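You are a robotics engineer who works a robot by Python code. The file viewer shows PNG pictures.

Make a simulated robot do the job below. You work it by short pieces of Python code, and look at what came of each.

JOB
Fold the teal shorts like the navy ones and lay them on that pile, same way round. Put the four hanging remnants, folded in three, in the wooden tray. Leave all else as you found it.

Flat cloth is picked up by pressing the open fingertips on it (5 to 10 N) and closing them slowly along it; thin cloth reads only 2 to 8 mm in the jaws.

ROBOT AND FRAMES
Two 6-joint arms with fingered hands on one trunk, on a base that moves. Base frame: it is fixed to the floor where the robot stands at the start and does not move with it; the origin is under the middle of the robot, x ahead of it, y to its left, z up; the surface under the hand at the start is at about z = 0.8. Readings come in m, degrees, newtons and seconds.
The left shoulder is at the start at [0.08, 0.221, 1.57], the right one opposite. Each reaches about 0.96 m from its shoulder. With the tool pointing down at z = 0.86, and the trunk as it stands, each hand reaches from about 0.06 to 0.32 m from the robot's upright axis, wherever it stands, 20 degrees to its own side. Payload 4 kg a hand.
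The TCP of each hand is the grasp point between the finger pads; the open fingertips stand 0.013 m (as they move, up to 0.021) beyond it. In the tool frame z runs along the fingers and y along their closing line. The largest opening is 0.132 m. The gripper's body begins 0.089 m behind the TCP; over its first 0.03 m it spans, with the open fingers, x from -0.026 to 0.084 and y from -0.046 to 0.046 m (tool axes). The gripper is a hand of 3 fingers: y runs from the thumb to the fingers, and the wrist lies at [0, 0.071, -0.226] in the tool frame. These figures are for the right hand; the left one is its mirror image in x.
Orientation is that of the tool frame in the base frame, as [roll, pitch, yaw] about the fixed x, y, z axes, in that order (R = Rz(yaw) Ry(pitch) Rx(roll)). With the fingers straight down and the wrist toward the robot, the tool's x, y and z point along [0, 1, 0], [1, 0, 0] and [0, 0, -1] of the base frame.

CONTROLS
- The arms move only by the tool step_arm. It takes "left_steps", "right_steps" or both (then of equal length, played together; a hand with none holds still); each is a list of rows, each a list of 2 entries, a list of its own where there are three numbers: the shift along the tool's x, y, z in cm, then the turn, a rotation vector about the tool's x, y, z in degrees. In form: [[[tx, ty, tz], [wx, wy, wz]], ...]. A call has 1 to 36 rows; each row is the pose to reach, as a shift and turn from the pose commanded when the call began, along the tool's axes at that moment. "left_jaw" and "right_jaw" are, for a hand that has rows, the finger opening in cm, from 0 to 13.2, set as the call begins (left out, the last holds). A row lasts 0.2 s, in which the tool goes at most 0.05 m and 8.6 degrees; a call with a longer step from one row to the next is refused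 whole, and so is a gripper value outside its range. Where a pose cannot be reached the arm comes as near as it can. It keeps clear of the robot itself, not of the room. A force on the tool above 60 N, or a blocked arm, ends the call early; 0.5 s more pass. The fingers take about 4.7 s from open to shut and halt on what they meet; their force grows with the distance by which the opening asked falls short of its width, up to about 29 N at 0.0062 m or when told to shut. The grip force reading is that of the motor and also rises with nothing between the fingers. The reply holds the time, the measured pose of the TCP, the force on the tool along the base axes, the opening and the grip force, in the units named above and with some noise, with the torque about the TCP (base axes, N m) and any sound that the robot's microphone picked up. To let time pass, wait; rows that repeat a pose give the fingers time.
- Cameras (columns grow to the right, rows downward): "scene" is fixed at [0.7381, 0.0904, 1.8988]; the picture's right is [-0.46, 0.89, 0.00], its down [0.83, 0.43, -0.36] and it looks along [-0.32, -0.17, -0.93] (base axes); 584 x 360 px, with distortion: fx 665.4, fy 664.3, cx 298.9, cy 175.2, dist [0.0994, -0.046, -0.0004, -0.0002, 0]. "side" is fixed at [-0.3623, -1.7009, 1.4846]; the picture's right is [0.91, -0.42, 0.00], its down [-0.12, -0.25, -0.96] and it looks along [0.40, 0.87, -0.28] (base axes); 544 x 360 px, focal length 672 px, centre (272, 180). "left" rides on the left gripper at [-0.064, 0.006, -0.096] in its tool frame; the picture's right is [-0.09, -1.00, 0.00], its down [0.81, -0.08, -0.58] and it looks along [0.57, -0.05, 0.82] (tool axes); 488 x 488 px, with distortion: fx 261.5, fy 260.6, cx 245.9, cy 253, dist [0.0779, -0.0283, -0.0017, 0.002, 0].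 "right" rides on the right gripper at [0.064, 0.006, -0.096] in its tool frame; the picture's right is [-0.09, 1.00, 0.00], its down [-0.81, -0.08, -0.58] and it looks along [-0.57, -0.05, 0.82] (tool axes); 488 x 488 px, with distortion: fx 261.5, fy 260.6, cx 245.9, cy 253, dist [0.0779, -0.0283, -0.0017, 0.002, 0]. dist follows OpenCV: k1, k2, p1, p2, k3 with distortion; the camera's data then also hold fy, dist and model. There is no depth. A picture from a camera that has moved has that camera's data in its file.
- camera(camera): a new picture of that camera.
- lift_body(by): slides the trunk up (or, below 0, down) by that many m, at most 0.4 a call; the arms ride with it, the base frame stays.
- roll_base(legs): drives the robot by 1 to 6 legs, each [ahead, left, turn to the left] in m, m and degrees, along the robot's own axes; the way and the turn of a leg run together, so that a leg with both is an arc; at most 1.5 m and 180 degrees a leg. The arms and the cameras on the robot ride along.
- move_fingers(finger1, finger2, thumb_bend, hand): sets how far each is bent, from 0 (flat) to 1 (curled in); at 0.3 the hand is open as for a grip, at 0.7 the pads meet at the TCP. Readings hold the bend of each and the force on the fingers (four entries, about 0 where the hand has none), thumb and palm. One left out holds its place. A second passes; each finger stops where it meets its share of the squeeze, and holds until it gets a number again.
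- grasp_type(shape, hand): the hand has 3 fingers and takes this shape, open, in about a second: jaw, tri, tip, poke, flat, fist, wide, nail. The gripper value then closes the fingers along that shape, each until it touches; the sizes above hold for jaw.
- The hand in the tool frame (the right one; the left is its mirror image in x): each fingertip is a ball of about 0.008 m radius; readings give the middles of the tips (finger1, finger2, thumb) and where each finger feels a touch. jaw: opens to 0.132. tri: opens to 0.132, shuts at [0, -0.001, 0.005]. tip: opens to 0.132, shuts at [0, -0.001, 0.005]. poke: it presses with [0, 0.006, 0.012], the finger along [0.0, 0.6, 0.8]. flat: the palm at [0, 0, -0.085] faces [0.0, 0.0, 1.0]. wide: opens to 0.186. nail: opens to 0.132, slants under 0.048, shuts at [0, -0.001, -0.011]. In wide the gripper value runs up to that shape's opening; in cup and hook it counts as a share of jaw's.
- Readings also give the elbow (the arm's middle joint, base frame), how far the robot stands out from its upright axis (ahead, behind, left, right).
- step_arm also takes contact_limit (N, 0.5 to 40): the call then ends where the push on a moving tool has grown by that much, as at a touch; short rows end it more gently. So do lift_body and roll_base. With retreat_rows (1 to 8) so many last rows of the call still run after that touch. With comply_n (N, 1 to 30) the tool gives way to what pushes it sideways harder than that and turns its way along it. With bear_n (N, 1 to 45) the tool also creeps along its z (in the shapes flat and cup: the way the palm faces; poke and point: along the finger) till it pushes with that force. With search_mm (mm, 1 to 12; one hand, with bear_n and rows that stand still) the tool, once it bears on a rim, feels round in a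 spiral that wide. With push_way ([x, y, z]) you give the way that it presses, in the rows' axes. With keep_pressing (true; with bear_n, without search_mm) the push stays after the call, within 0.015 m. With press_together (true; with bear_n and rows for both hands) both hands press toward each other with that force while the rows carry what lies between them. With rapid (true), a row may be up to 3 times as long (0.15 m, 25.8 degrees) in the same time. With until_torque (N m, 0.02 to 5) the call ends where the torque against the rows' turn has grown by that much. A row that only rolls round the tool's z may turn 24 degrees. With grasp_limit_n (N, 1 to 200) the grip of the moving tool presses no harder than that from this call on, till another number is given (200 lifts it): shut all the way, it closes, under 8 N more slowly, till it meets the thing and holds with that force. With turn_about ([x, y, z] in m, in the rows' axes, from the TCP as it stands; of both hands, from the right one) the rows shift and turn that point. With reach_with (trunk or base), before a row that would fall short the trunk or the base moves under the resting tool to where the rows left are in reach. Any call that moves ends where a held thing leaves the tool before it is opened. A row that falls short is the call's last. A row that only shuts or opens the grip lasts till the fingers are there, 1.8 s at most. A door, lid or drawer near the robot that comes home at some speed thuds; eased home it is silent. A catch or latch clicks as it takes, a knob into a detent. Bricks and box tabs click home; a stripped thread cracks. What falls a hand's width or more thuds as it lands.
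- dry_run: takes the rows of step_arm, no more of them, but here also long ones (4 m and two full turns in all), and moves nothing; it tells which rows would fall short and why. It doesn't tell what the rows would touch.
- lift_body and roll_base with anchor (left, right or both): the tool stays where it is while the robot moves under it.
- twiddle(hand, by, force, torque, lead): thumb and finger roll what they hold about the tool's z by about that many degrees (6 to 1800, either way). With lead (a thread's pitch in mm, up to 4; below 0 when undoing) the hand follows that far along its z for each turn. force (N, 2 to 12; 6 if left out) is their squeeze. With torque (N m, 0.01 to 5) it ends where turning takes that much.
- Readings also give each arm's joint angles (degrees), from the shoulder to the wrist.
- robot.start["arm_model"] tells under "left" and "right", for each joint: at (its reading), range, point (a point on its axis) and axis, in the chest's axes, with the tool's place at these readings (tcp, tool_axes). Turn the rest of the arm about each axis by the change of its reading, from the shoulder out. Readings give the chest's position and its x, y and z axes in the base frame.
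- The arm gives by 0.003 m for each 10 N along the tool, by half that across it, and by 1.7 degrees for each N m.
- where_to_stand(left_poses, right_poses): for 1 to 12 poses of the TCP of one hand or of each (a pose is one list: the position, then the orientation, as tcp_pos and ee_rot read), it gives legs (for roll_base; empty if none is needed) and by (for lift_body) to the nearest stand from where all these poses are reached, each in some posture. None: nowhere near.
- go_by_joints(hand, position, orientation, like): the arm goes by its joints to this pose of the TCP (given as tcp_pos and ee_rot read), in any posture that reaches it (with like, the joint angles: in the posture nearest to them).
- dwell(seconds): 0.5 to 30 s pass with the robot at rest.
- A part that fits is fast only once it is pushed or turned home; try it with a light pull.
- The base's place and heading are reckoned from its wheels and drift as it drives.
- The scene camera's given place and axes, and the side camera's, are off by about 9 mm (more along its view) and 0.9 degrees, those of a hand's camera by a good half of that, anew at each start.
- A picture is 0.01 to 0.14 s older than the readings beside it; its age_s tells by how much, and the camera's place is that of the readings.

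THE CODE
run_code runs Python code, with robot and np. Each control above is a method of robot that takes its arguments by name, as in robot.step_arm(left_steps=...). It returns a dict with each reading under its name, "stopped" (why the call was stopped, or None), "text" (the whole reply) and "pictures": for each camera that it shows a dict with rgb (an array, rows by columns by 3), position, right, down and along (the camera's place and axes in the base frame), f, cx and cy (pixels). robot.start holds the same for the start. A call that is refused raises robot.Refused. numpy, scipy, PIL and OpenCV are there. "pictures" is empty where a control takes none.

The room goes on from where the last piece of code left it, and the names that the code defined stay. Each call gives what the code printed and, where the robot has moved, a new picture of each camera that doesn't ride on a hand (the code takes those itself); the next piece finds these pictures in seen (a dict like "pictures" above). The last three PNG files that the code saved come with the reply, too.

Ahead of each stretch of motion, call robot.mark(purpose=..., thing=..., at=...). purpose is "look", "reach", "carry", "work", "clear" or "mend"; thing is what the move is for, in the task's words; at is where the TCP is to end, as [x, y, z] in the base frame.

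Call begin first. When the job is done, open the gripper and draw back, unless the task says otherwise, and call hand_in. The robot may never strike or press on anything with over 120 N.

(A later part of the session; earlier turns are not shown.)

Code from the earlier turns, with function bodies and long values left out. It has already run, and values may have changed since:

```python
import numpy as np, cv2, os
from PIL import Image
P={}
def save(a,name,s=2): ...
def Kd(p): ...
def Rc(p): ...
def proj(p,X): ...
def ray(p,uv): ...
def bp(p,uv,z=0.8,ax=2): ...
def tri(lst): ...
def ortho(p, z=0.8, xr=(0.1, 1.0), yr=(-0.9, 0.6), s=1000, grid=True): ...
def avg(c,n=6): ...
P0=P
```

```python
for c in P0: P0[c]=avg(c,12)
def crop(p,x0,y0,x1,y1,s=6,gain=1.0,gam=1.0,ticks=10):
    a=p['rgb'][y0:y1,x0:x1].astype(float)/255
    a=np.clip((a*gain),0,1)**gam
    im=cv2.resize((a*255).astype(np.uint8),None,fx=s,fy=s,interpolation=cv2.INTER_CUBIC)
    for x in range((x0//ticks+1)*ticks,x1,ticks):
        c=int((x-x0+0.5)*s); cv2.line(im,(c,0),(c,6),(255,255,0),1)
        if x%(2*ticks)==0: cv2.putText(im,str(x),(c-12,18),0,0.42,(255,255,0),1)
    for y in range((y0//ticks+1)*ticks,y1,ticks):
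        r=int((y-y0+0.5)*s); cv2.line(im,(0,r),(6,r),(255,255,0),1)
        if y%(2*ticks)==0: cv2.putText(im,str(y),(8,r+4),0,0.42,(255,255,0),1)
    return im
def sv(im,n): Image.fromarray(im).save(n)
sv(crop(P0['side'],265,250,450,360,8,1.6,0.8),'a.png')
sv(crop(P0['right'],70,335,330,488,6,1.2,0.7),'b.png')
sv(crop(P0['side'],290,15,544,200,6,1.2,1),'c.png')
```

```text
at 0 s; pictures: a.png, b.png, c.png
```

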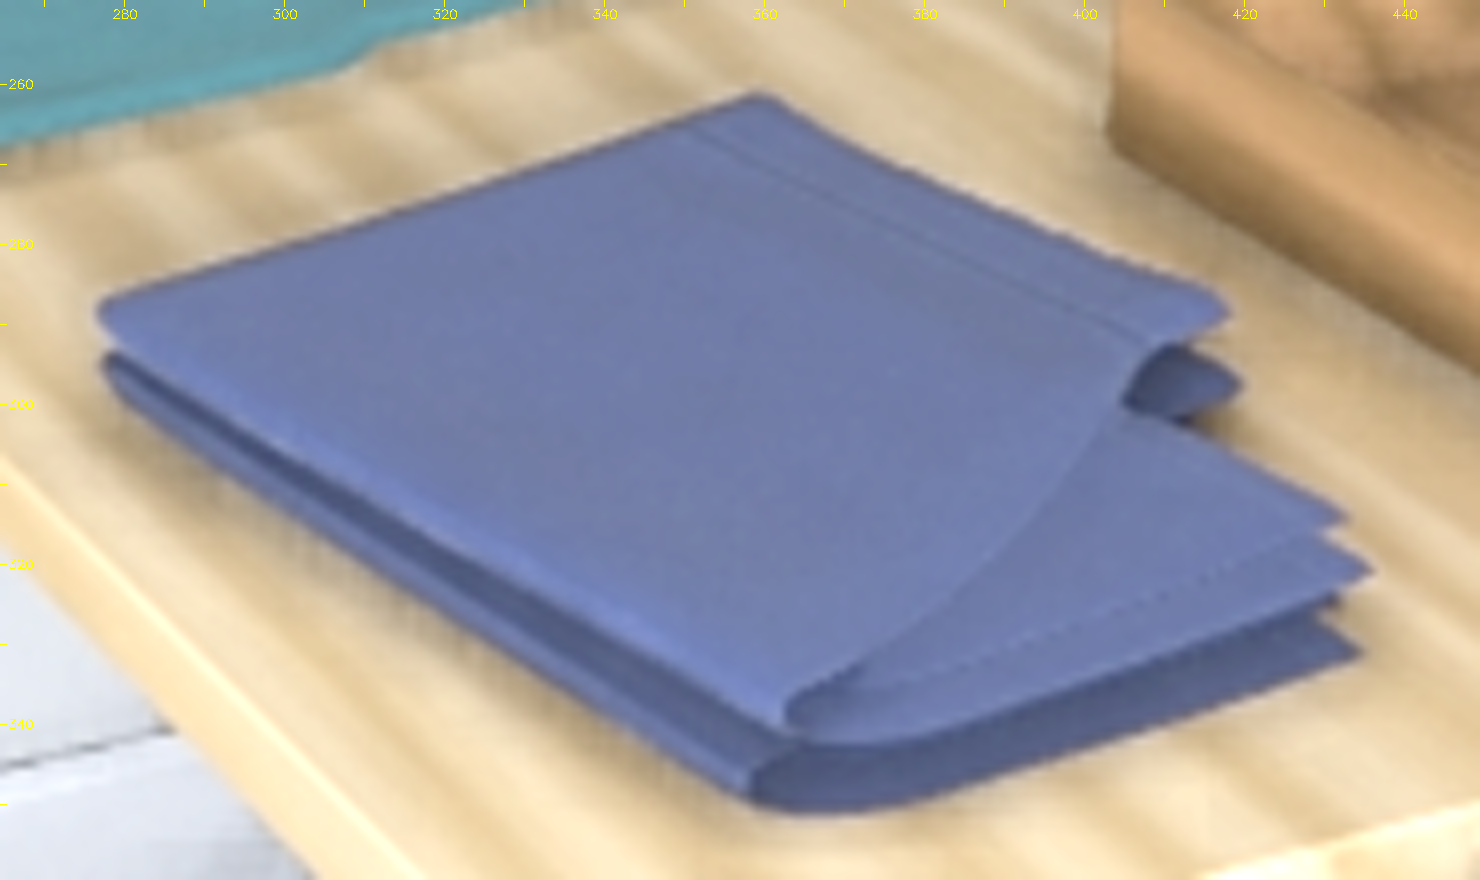

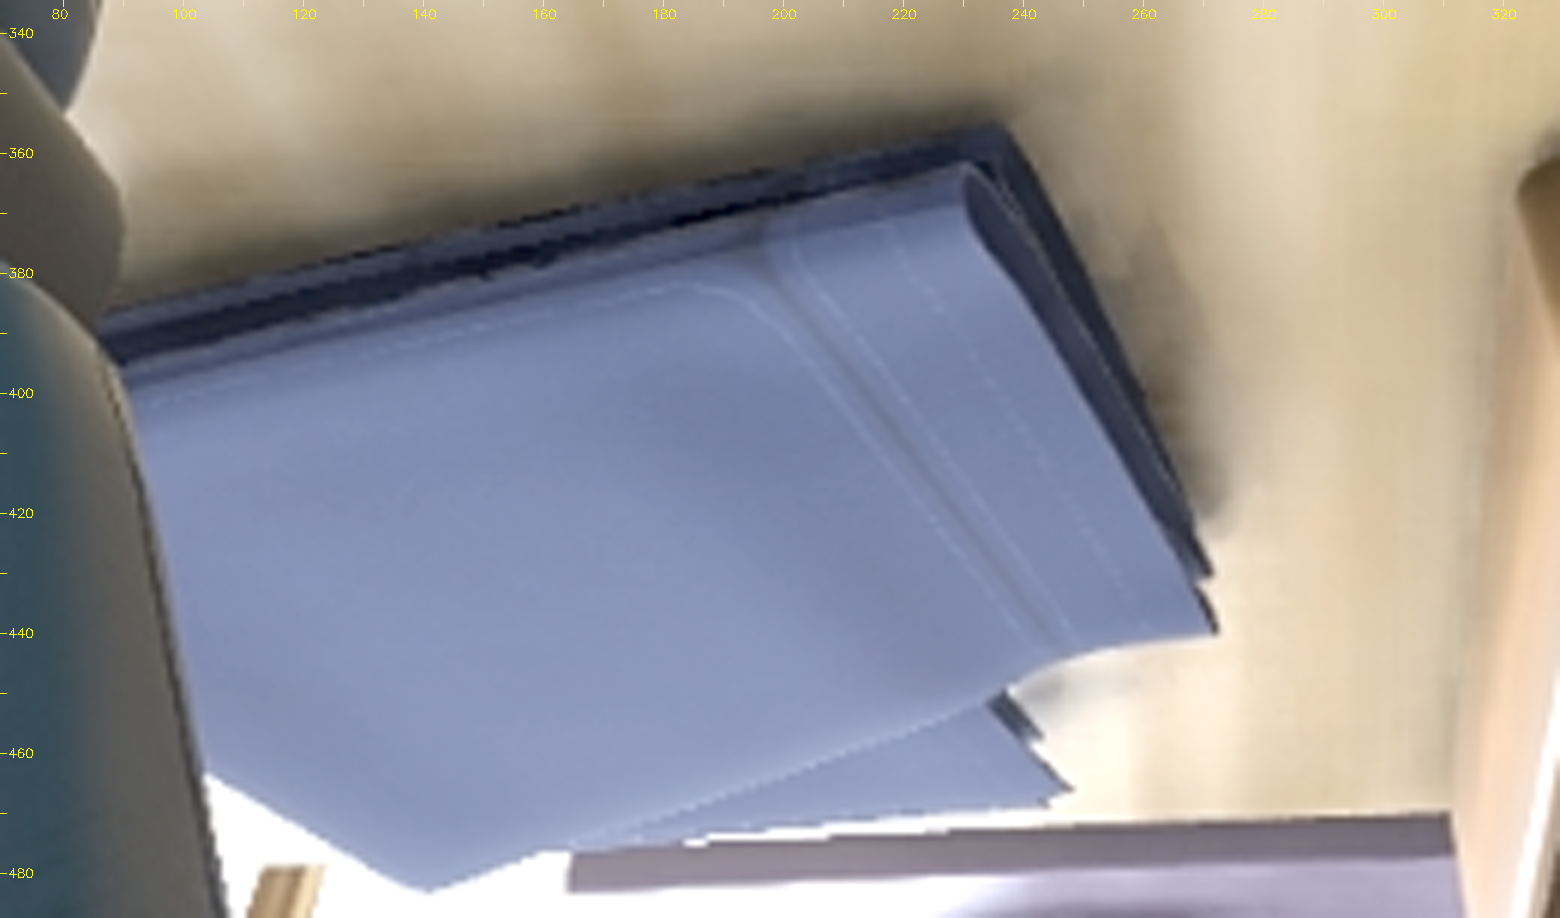

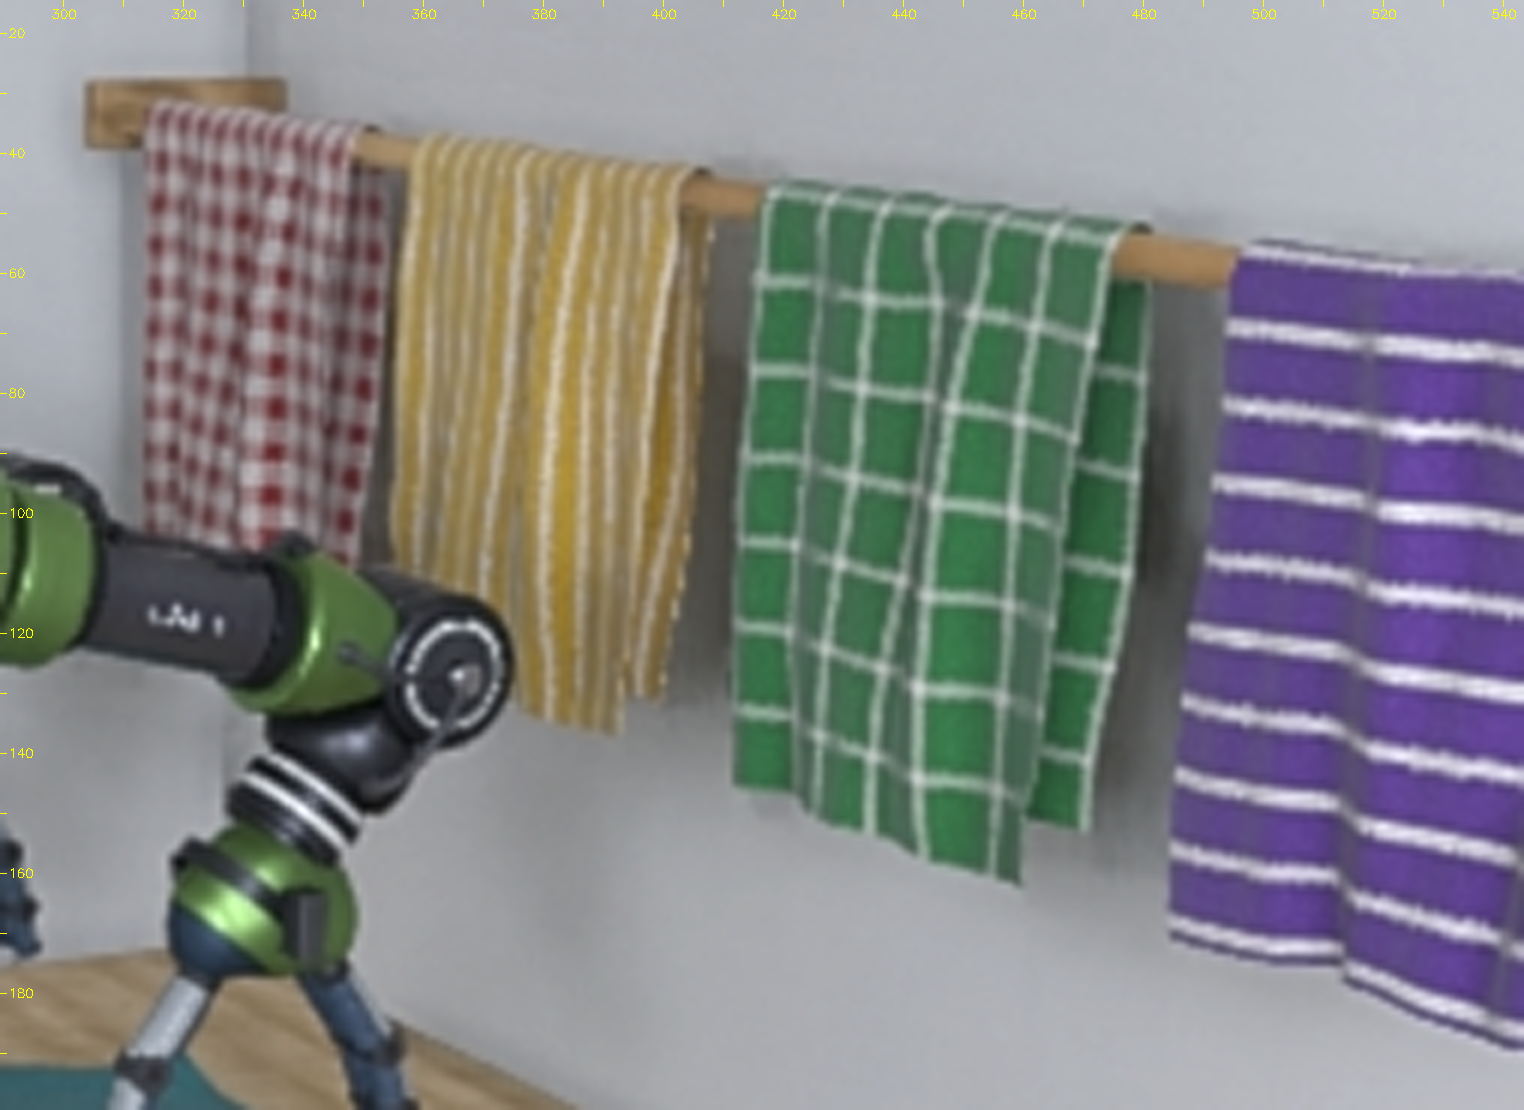

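```python
from scipy.spatial.transform import Rotation as Rot, Slerp
from scipy.optimize import least_squares
AM=robot.start['arm_model']
JI=[0,1,3,4,5,6]
def rodr(a,t):
    a=np.array(a,float);a/=np.linalg.norm(a);K=np.array([[0,-a[2],a[1]],[a[2],0,-a[0]],[-a[1],a[0],0]]);return np.eye(3)+np.sin(t)*K+(1-np.cos(t))*K@K
def fk(h,q,full=False):
    m=AM[h];R=np.eye(3);t=np.zeros(3);pts=[];axs=[]
    for j,qq in zip(JI,q):
        p=np.array(m['point'][j]);a=np.array(m['axis'][j]);pts.append(R@p+t);axs.append(R@a)
        Rj=rodr(a,np.radians(qq-m['at'][j])); t=t+R@(p-Rj@p); R=R@Rj
    P_=R@np.array(m['tcp'])+t; RR=R@np.array(m['tool_axes']).T
    return (P_,RR,np.array(pts),np.array(axs)) if full else (P_,RR)
LO=np.array([AM['left']['range'][j][0] for j in JI]);HI=np.array([AM['left']['range'][j][1] for j in JI])
def ik(h,p,R,q0,it=60):
    q=np.array(q0,float)
    for i in range(it):
        P_,RR,pts,axs=fk(h,q,True)
        e=np.r_[p-P_,0.3*Rot.from_matrix(R@RR.T).as_rotvec()]
        if np.linalg.norm(e)<2e-4:break
        J=np.vstack([np.cross(axs,P_-pts).T,0.3*axs.T])
        dq=J.T@np.linalg.solve(J@J.T+1e-4*np.eye(6),e)
        dq*=min(1,0.35/np.abs(dq).max())
        q=np.clip(q+np.degrees(dq),LO,HI)
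    return q,np.linalg.norm(e)
def tochest(p,R,base):
    # base=(x,y,heading,chest z)
    B=Rot.from_euler('z',base[2],degrees=True).as_matrix()
    return B.T@(np.array(p)-np.array([base[0],base[1],base[3]]))-np.array([0.004,0,0]),B.T@R
def E(r,p,y): return Rot.from_euler('xyz',[r,p,y],degrees=True).as_matrix()
def RZ(a): return Rot.from_euler('z',a,degrees=True).as_matrix()
def RY(a): return Rot.from_euler('y',a,degrees=True).as_matrix()
def RX(a): return Rot.from_euler('x',a,degrees=True).as_matrix()
D0=E(180,0,90)
def q6(r,h): return np.array(r[h+'_joint angles'])[JI]
for h in ['left','right']:
    print(fk(h,q6(robot.start,h)))
seeds=[[0,25,50,0,-110,0],[0,25,50,90,-60,-90],[0,25,50,-90,-60,90],[0,25,50,90,60,90],[0,25,50,-90,60,-90],[0,25,50,0,-20,160],[0,25,50,0,-20,-160],[0,10,80,0,30,160],[0,10,80,0,30,-160],[0,10,80,150,30,0],[0,10,80,-150,30,0]]
def allik(h,p,R,base):
    pc,Rc_=tochest(p,R,base);out=[]
    for s in seeds:
        q,e=ik(h,pc,Rc_,s)
        if e<1e-3 and not any(np.abs(q-o).max()<3 for o in out): out.append(q)
    return out
import time
t=time.time()
for cz in [1.57,1.45]:
  for x in [0.28,0.47,0.68]:
    for yaw in [0,45,90,135,180,-135,-90,-45]:
        o=allik('right',[x,-0.15,0.81],RZ(yaw)@D0,(0,0,0,cz))
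        print(cz,x,yaw,[list(q.round().astype(int)) for q in o].__repr__().replace('np.int64',''))
print(time.time()-t)
```

```text
(array([ 0.53189587,  0.19610985, -0.66652605]), array([[-5.25188201e-04,  1.00000110e+00,  5.69389811e-03],
       [ 9.99999958e-01,  5.25950315e-04,  3.89093199e-04],
       [ 3.84332337e-04,  5.69425193e-03, -1.00000124e+00]]))
(array([ 0.52512463, -0.19908941, -0.66662019]), array([[ 1.62120262e-04,  9.99999917e-01,  4.02853071e-03],
       [ 1.00000000e+00, -1.61641756e-04, -3.16813284e-04],
       [-3.17360224e-04,  4.02852217e-03, -9.99999855e-01]]))
1.57 0.28 0 [[(-15), (-10), (78), (10), (-108), (14)]]
1.57 0.28 45 [[(-26), (-10), (79), (-13), (-107), (-19)]]
1.57 0.28 90 [[(-35), (-15), (83), (-32), (-93), (-49)], [(-35), (-15), (83), (148), (93), (131)]]
1.57 0.28 135 [[(-39), (-22), (88), (-43), (-68), (-78)], [(-39), (-22), (88), (137), (68), (102)]]
1.57 0.28 180 [[(-29), (-28), (92), (-35), (-32), (-126)], [(-29), (-28), (92), (145), (32), (54)]]
1.57 0.28 -135 [[(-8), (-28), (91), (40), (-37), (116)], [(-8), (-27), (91), (-140), (37), (-64)]]
1.57 0.28 -90 [[(0), (-21), (87), (42), (-72), (74)], [(0), (-21), (87), (-138), (72), (-106)]]
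1.57 0.28 -45 [[(-5), (-14), (82), (30), (-96), (46)], [(-5), (-14), (82), (-150), (96), (-135)]]
1.57 0.47 0 [[(-9), (25), (32), (6), (-98), (7)]]
1.57 0.47 45 [[(-15), (22), (38), (-19), (-96), (-26)], [(-15), (23), (37), (161), (96), (154)]]
1.57 0.47 90 [[(-20), (13), (52), (-37), (-83), (-59)], [(-20), (13), (52), (143), (83), (121)]]
1.57 0.47 135 [[(-20), (3), (65), (-44), (-57), (-95)], [(-20), (3), (65), (136), (57), (85)]]
1.57 0.47 180 [[(-13), (-3), (71), (-16), (-31), (-157)], [(-13), (-3), (71), (164), (31), (23)]]
1.57 0.47 -135 [[(-4), (0), (69), (38), (-43), (116)], [(-3), (0), (69), (-142), (43), (-64)]]
1.57 0.47 -90 [[(0), (8), (59), (42), (-73), (75)], [(0), (8), (59), (-138), (73), (-105)]]
1.57 0.47 -45 [[(-3), (18), (44), (28), (-92), (41)], [(-3), (18), (44), (-152), (92), (-139)]]
1.57 0.68 0 []
1.57 0.68 45 []
1.57 0.68 90 []
1.57 0.68 135 []
1.57 0.68 180 []
1.57 0.68 -135 []
1.57 0.68 -90 []
1.57 0.68 -45 []
1.45 0.28 0 []
1.45 0.28 45 []
1.45 0.28 90 [[(-35), (-20), (108), (-34), (-110), (-60)], [(-35), (-20), (108), (146), (110), (120)]]
1.45 0.28 135 [[(-39), (-28), (113), (-40), (-82), (-92)], [(-39), (-28), (113), (140), (82), (88)]]
1.45 0.28 180 [[(-29), (-35), (117), (-24), (-48), (-140)], [(-29), (-35), (117), (156), (48), (40)]]
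1.45 0.28 -135 [[(-8), (-35), (117), (29), (-52), (131)], [(-8), (-35), (117), (-151), (52), (-49)]]
1.45 0.28 -90 [[(0), (-27), (113), (40), (-87), (87)], [(0), (-27), (113), (-140), (87), (-93)]]
1.45 0.28 -45 [[(-5), (-20), (108), (32), (-113), (56)], [(-5), (-20), (108), (-148), (113), (-124)]]
1.45 0.47 0 []
1.45 0.47 45 []
1.45 0.47 90 [[(-20), (5), (83), (-38), (-102), (-74)], [(-20), (5), (83), (142), (102), (106)]]
1.45 0.47 135 [[(-20), (-3), (93), (-37), (-74), (-110)], [(-20), (-3), (93), (143), (74), (70)]]
1.45 0.47 180 [[(-13), (-8), (98), (-10), (-51), (-164)]]
1.45 0.47 -135 [[(-4), (-6), (96), (29), (-61), (131)], [(-3), (-6), (96), (-151), (61), (-49)]]
1.45 0.47 -90 [[(0), (2), (88), (40), (-90), (90)], [(0), (2), (88), (-140), (90), (-90)]]
1.45 0.47 -45 [[(-3), (10), (78), (31), (-114), (54)], [(-3), (10), (78), (-149), (114), (-126)]]
1.45 0.68 0 []
1.45 0.68 45 []
1.45 0.68 90 []
1.45 0.68 135 [[(-12), (34), (40), (-40), (-57), (-106)], [(-12), (34), (40), (140), (57), (74)]]
1.45 0.68 180 [[(-8), (27), (53), (-8), (-40), (-168)]]
1.45 0.68 -135 [[(-2), (31), (46), (34), (-51), (121)], [(-2), (31), (46), (-146), (51), (-59)]]
1.45 0.68 -90 []
1.45 0.68 -45 []
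4.286522388458252
at 0 s; pictures: none, as the robot has not moved
```

```python
def pose(r,h): return np.array(r[h+'_tcp_pos']),E(*r[h+'_ee_rot'])
def tips(r,h):
    p,R=pose(r,h); return p+np.array(r[h+'_fingertips'])@R.T
def armpts(r,h):
    _,_,pts,axs=fk(h,q6(r,h),True); C=np.array(r['chest axes']).T
    return np.array(r['chest position'])+pts@C.T, axs@C.T
def marks(im,p,X,x0,y0,s,col=(255,0,0)):
    for u,v in proj(p,X):
        cv2.circle(im,(int((u-x0+0.5)*s),int((v-y0+0.5)*s)),3,col,-1)
    return im
r0=robot.start
X=np.vstack([tips(r0,'left'),tips(r0,'right'),armpts(r0,'left')[0][[2,4]],armpts(r0,'right')[0][[2,4]],P0['left']['position'],P0['right']['position']])
print(X.round(3)); print(proj(P0['side'],X).round(1)); print(proj(P0['scene'],X).round(1))
sv(marks(crop(P0['side'],225,100,405,240,8,1.3),P0['side'],X,225,100,8),'a.png')
sv(marks(crop(P0['scene'],90,120,470,350,4,1.3),P0['scene'],X,90,120,4),'b.png')
sv(crop(P0['scene'],0,270,100,360,10,1.1),'c.png')
```

```text
[[ 0.611  0.184  0.895]
 [ 0.612  0.208  0.895]
 [ 0.462  0.196  0.895]
 [ 0.604 -0.187  0.894]
 [ 0.604 -0.211  0.893]
 [ 0.455 -0.199  0.895]
 [ 0.285  0.211  1.253]
 [ 0.605  0.196  1.127]
 [ 0.277 -0.213  1.248]
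 [ 0.598 -0.199  1.127]
 [ 0.543  0.131  0.995]
 [ 0.537 -0.135  0.996]]
[[299.4 172.2]
 [296.2 170.4]
 [256.1 176.5]
 [357.8 205. ]
 [362.6 207.8]
 [312.7 213.5]
 [198.7  65.9]
 [296.7 101.3]
 [252.6  86.7]
 [361.6 124. ]
 [288.  147.9]
 [328.7 168.2]]
[[398.1 382.6]
 [413.5 391. ]
 [446.  293.5]
 [178.6 261.4]
 [164.9 254.5]
 [219.9 176.9]
 [592.6  90.3]
 [439.  367.1]
 [250.9 -56.7]
 [139.9 206.8]
 [392.6 309.9]
 [222.4 219.3]]
at 0 s; pictures: a.png, b.png, c.png
```

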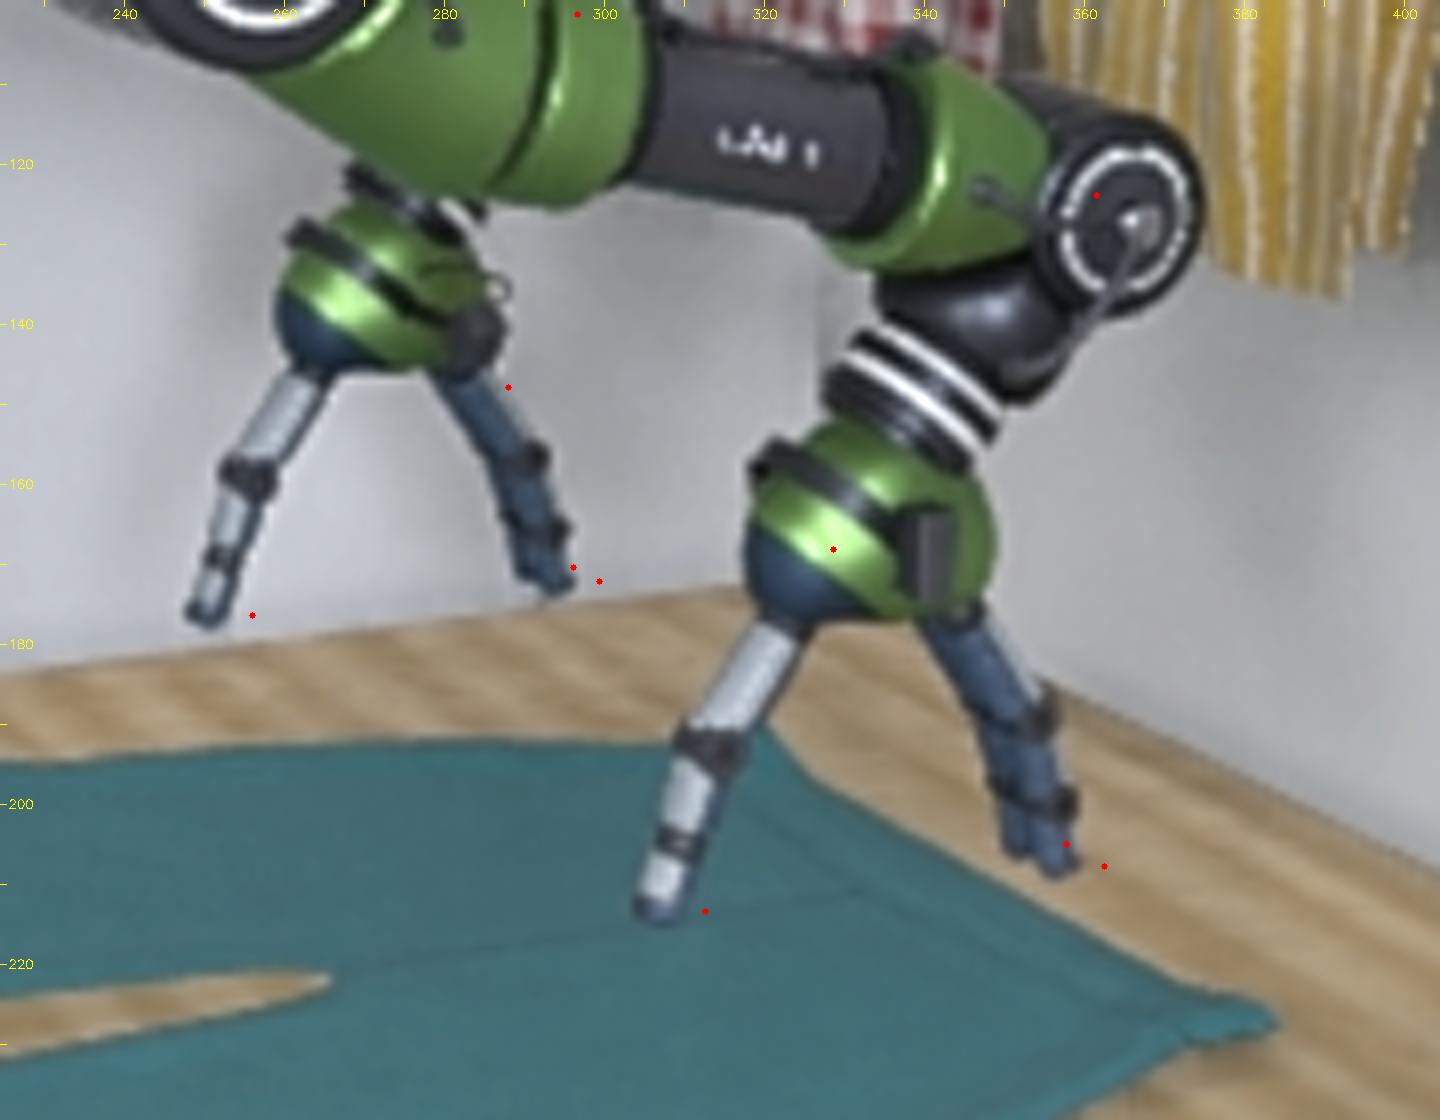

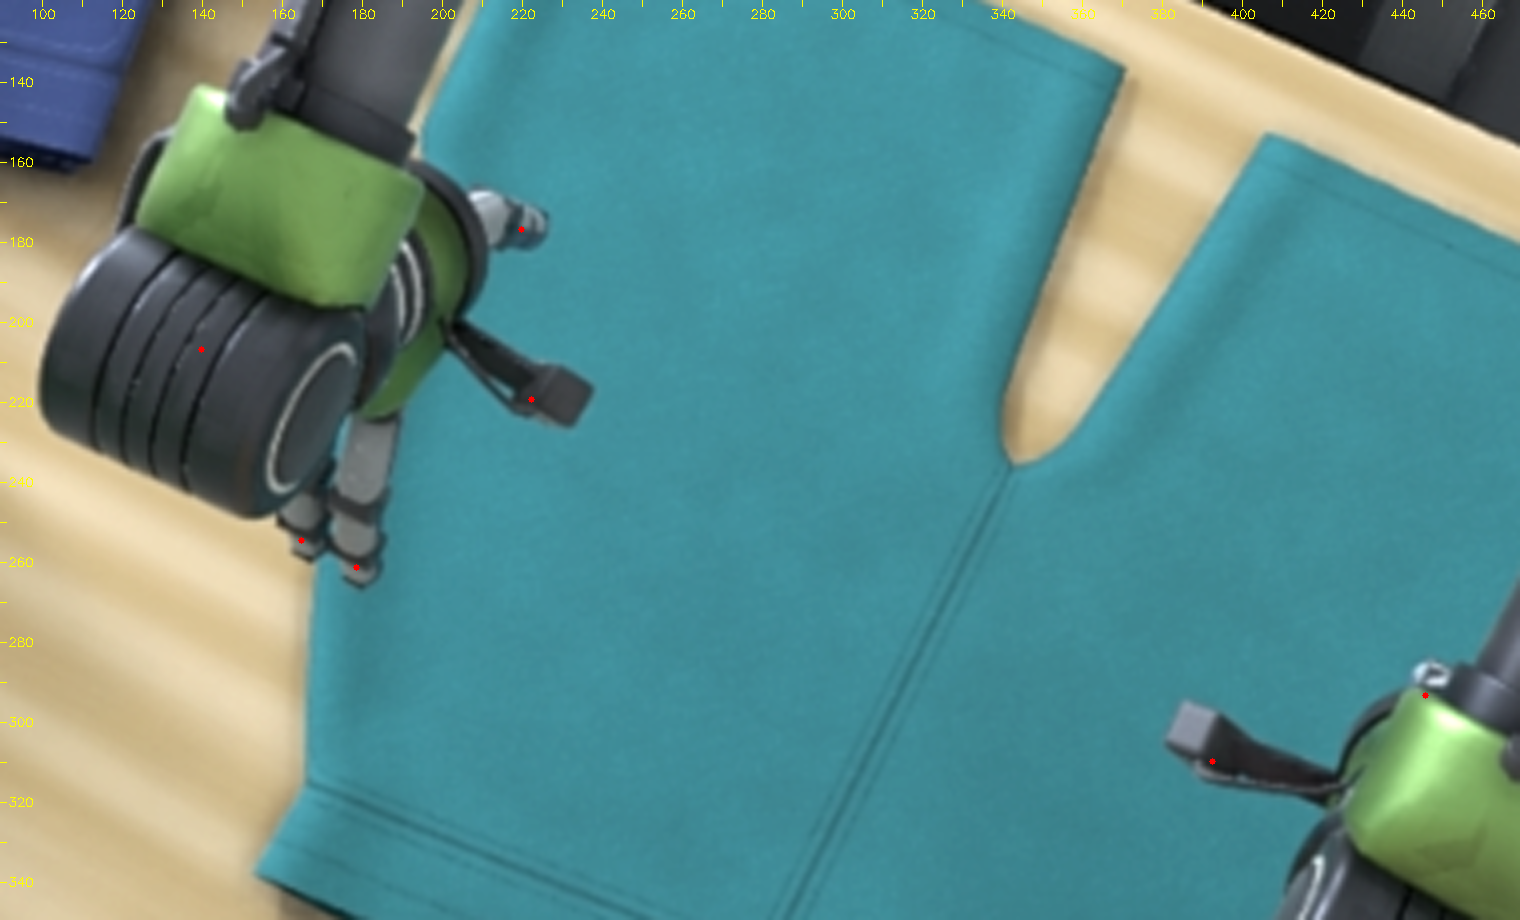

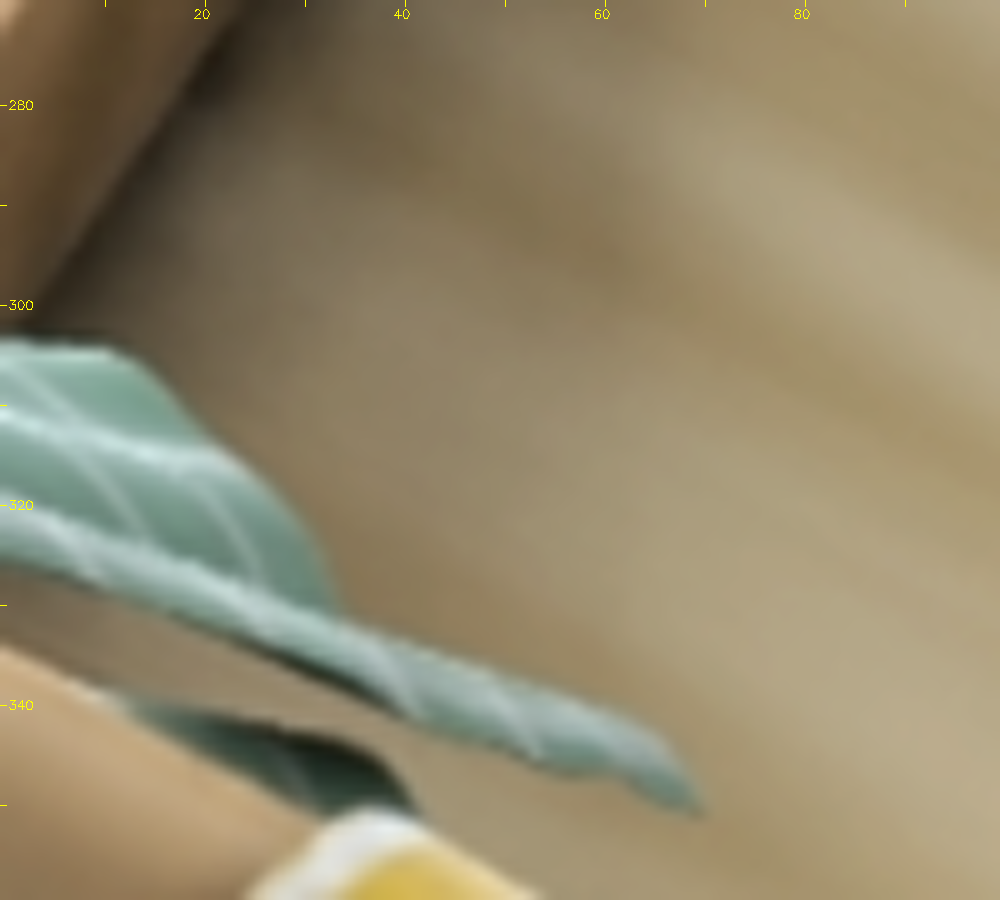

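```python
sv(crop(P0['side'],140,165,400,285,6,1.4),'a.png')
sv(crop(P0['scene'],0,0,260,260,5,1.3,0.85),'b.png')
sv(crop(P0['side'],390,215,544,360,8,1.3),'c.png')
```

```text
at 0 s; pictures: a.png, b.png, c.png
```

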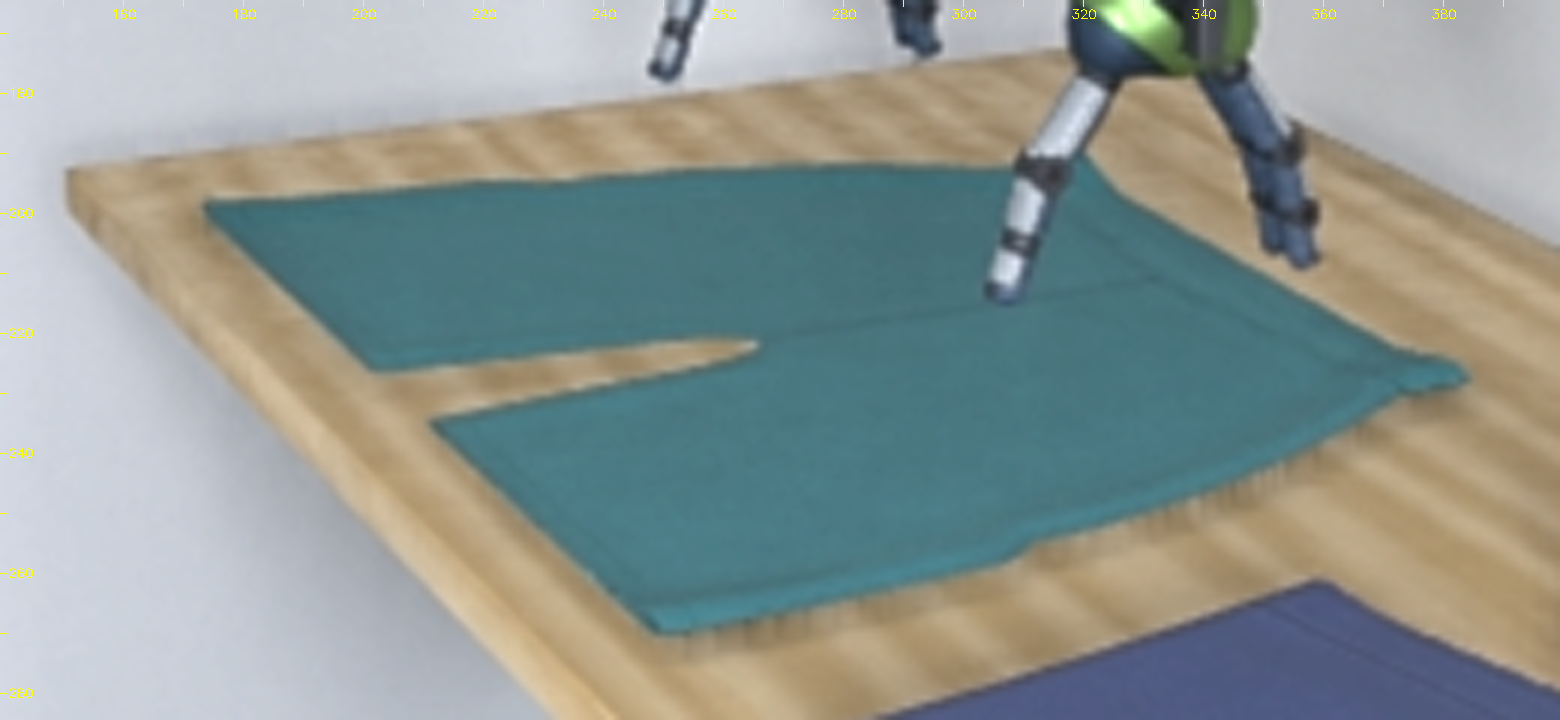

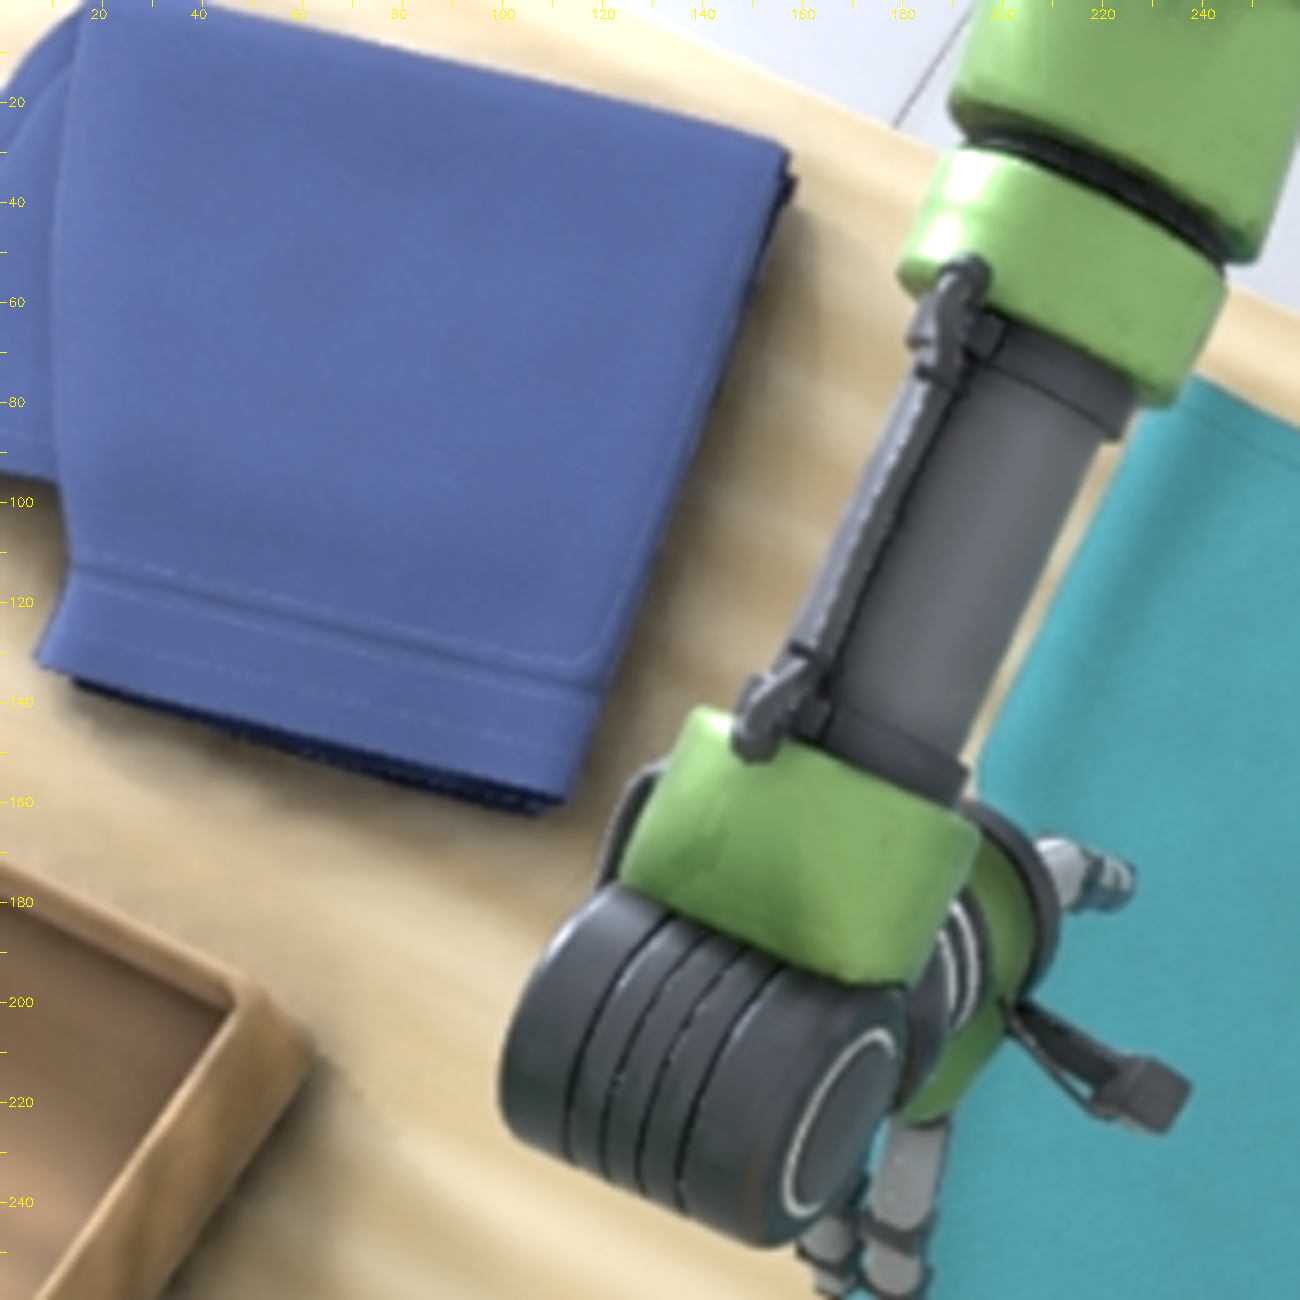

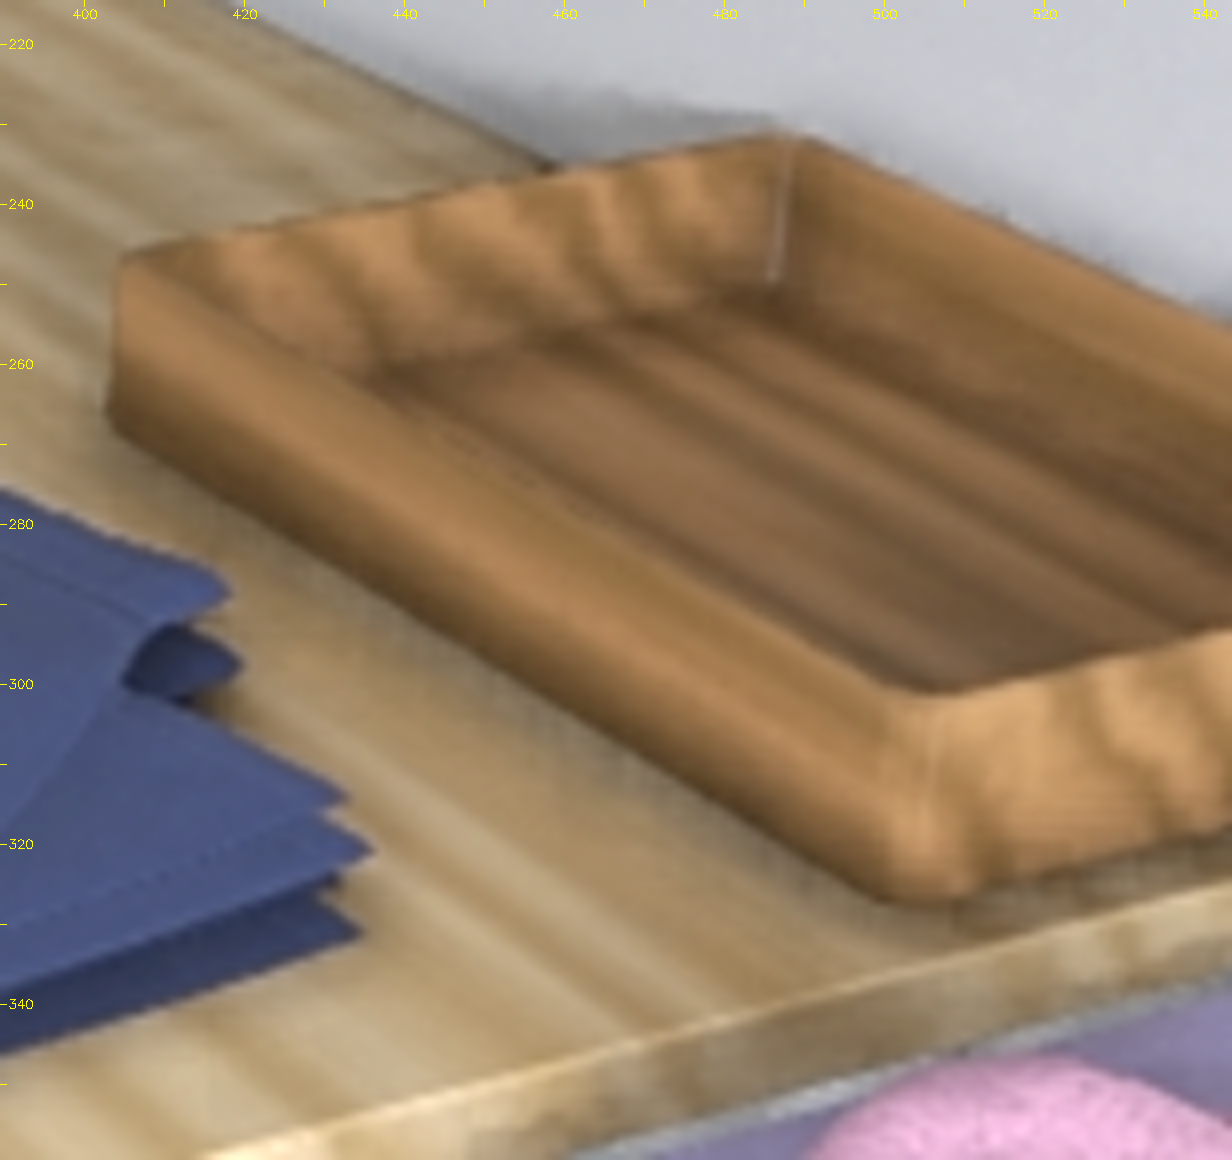

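```python
sv(marks(crop(P0['right'],0,0,488,488,3,1.2),P0['right'],tips(r0,'right'),0,0,3),'a.png')
sv(marks(crop(P0['left'],0,0,488,488,3,1.2),P0['left'],tips(r0,'left'),0,0,3),'b.png')
sv(crop(P0['scene'],320,90,584,360,5,1.3,0.85),'c.png')
```

```text
at 0 s; pictures: a.png, b.png, c.png
```

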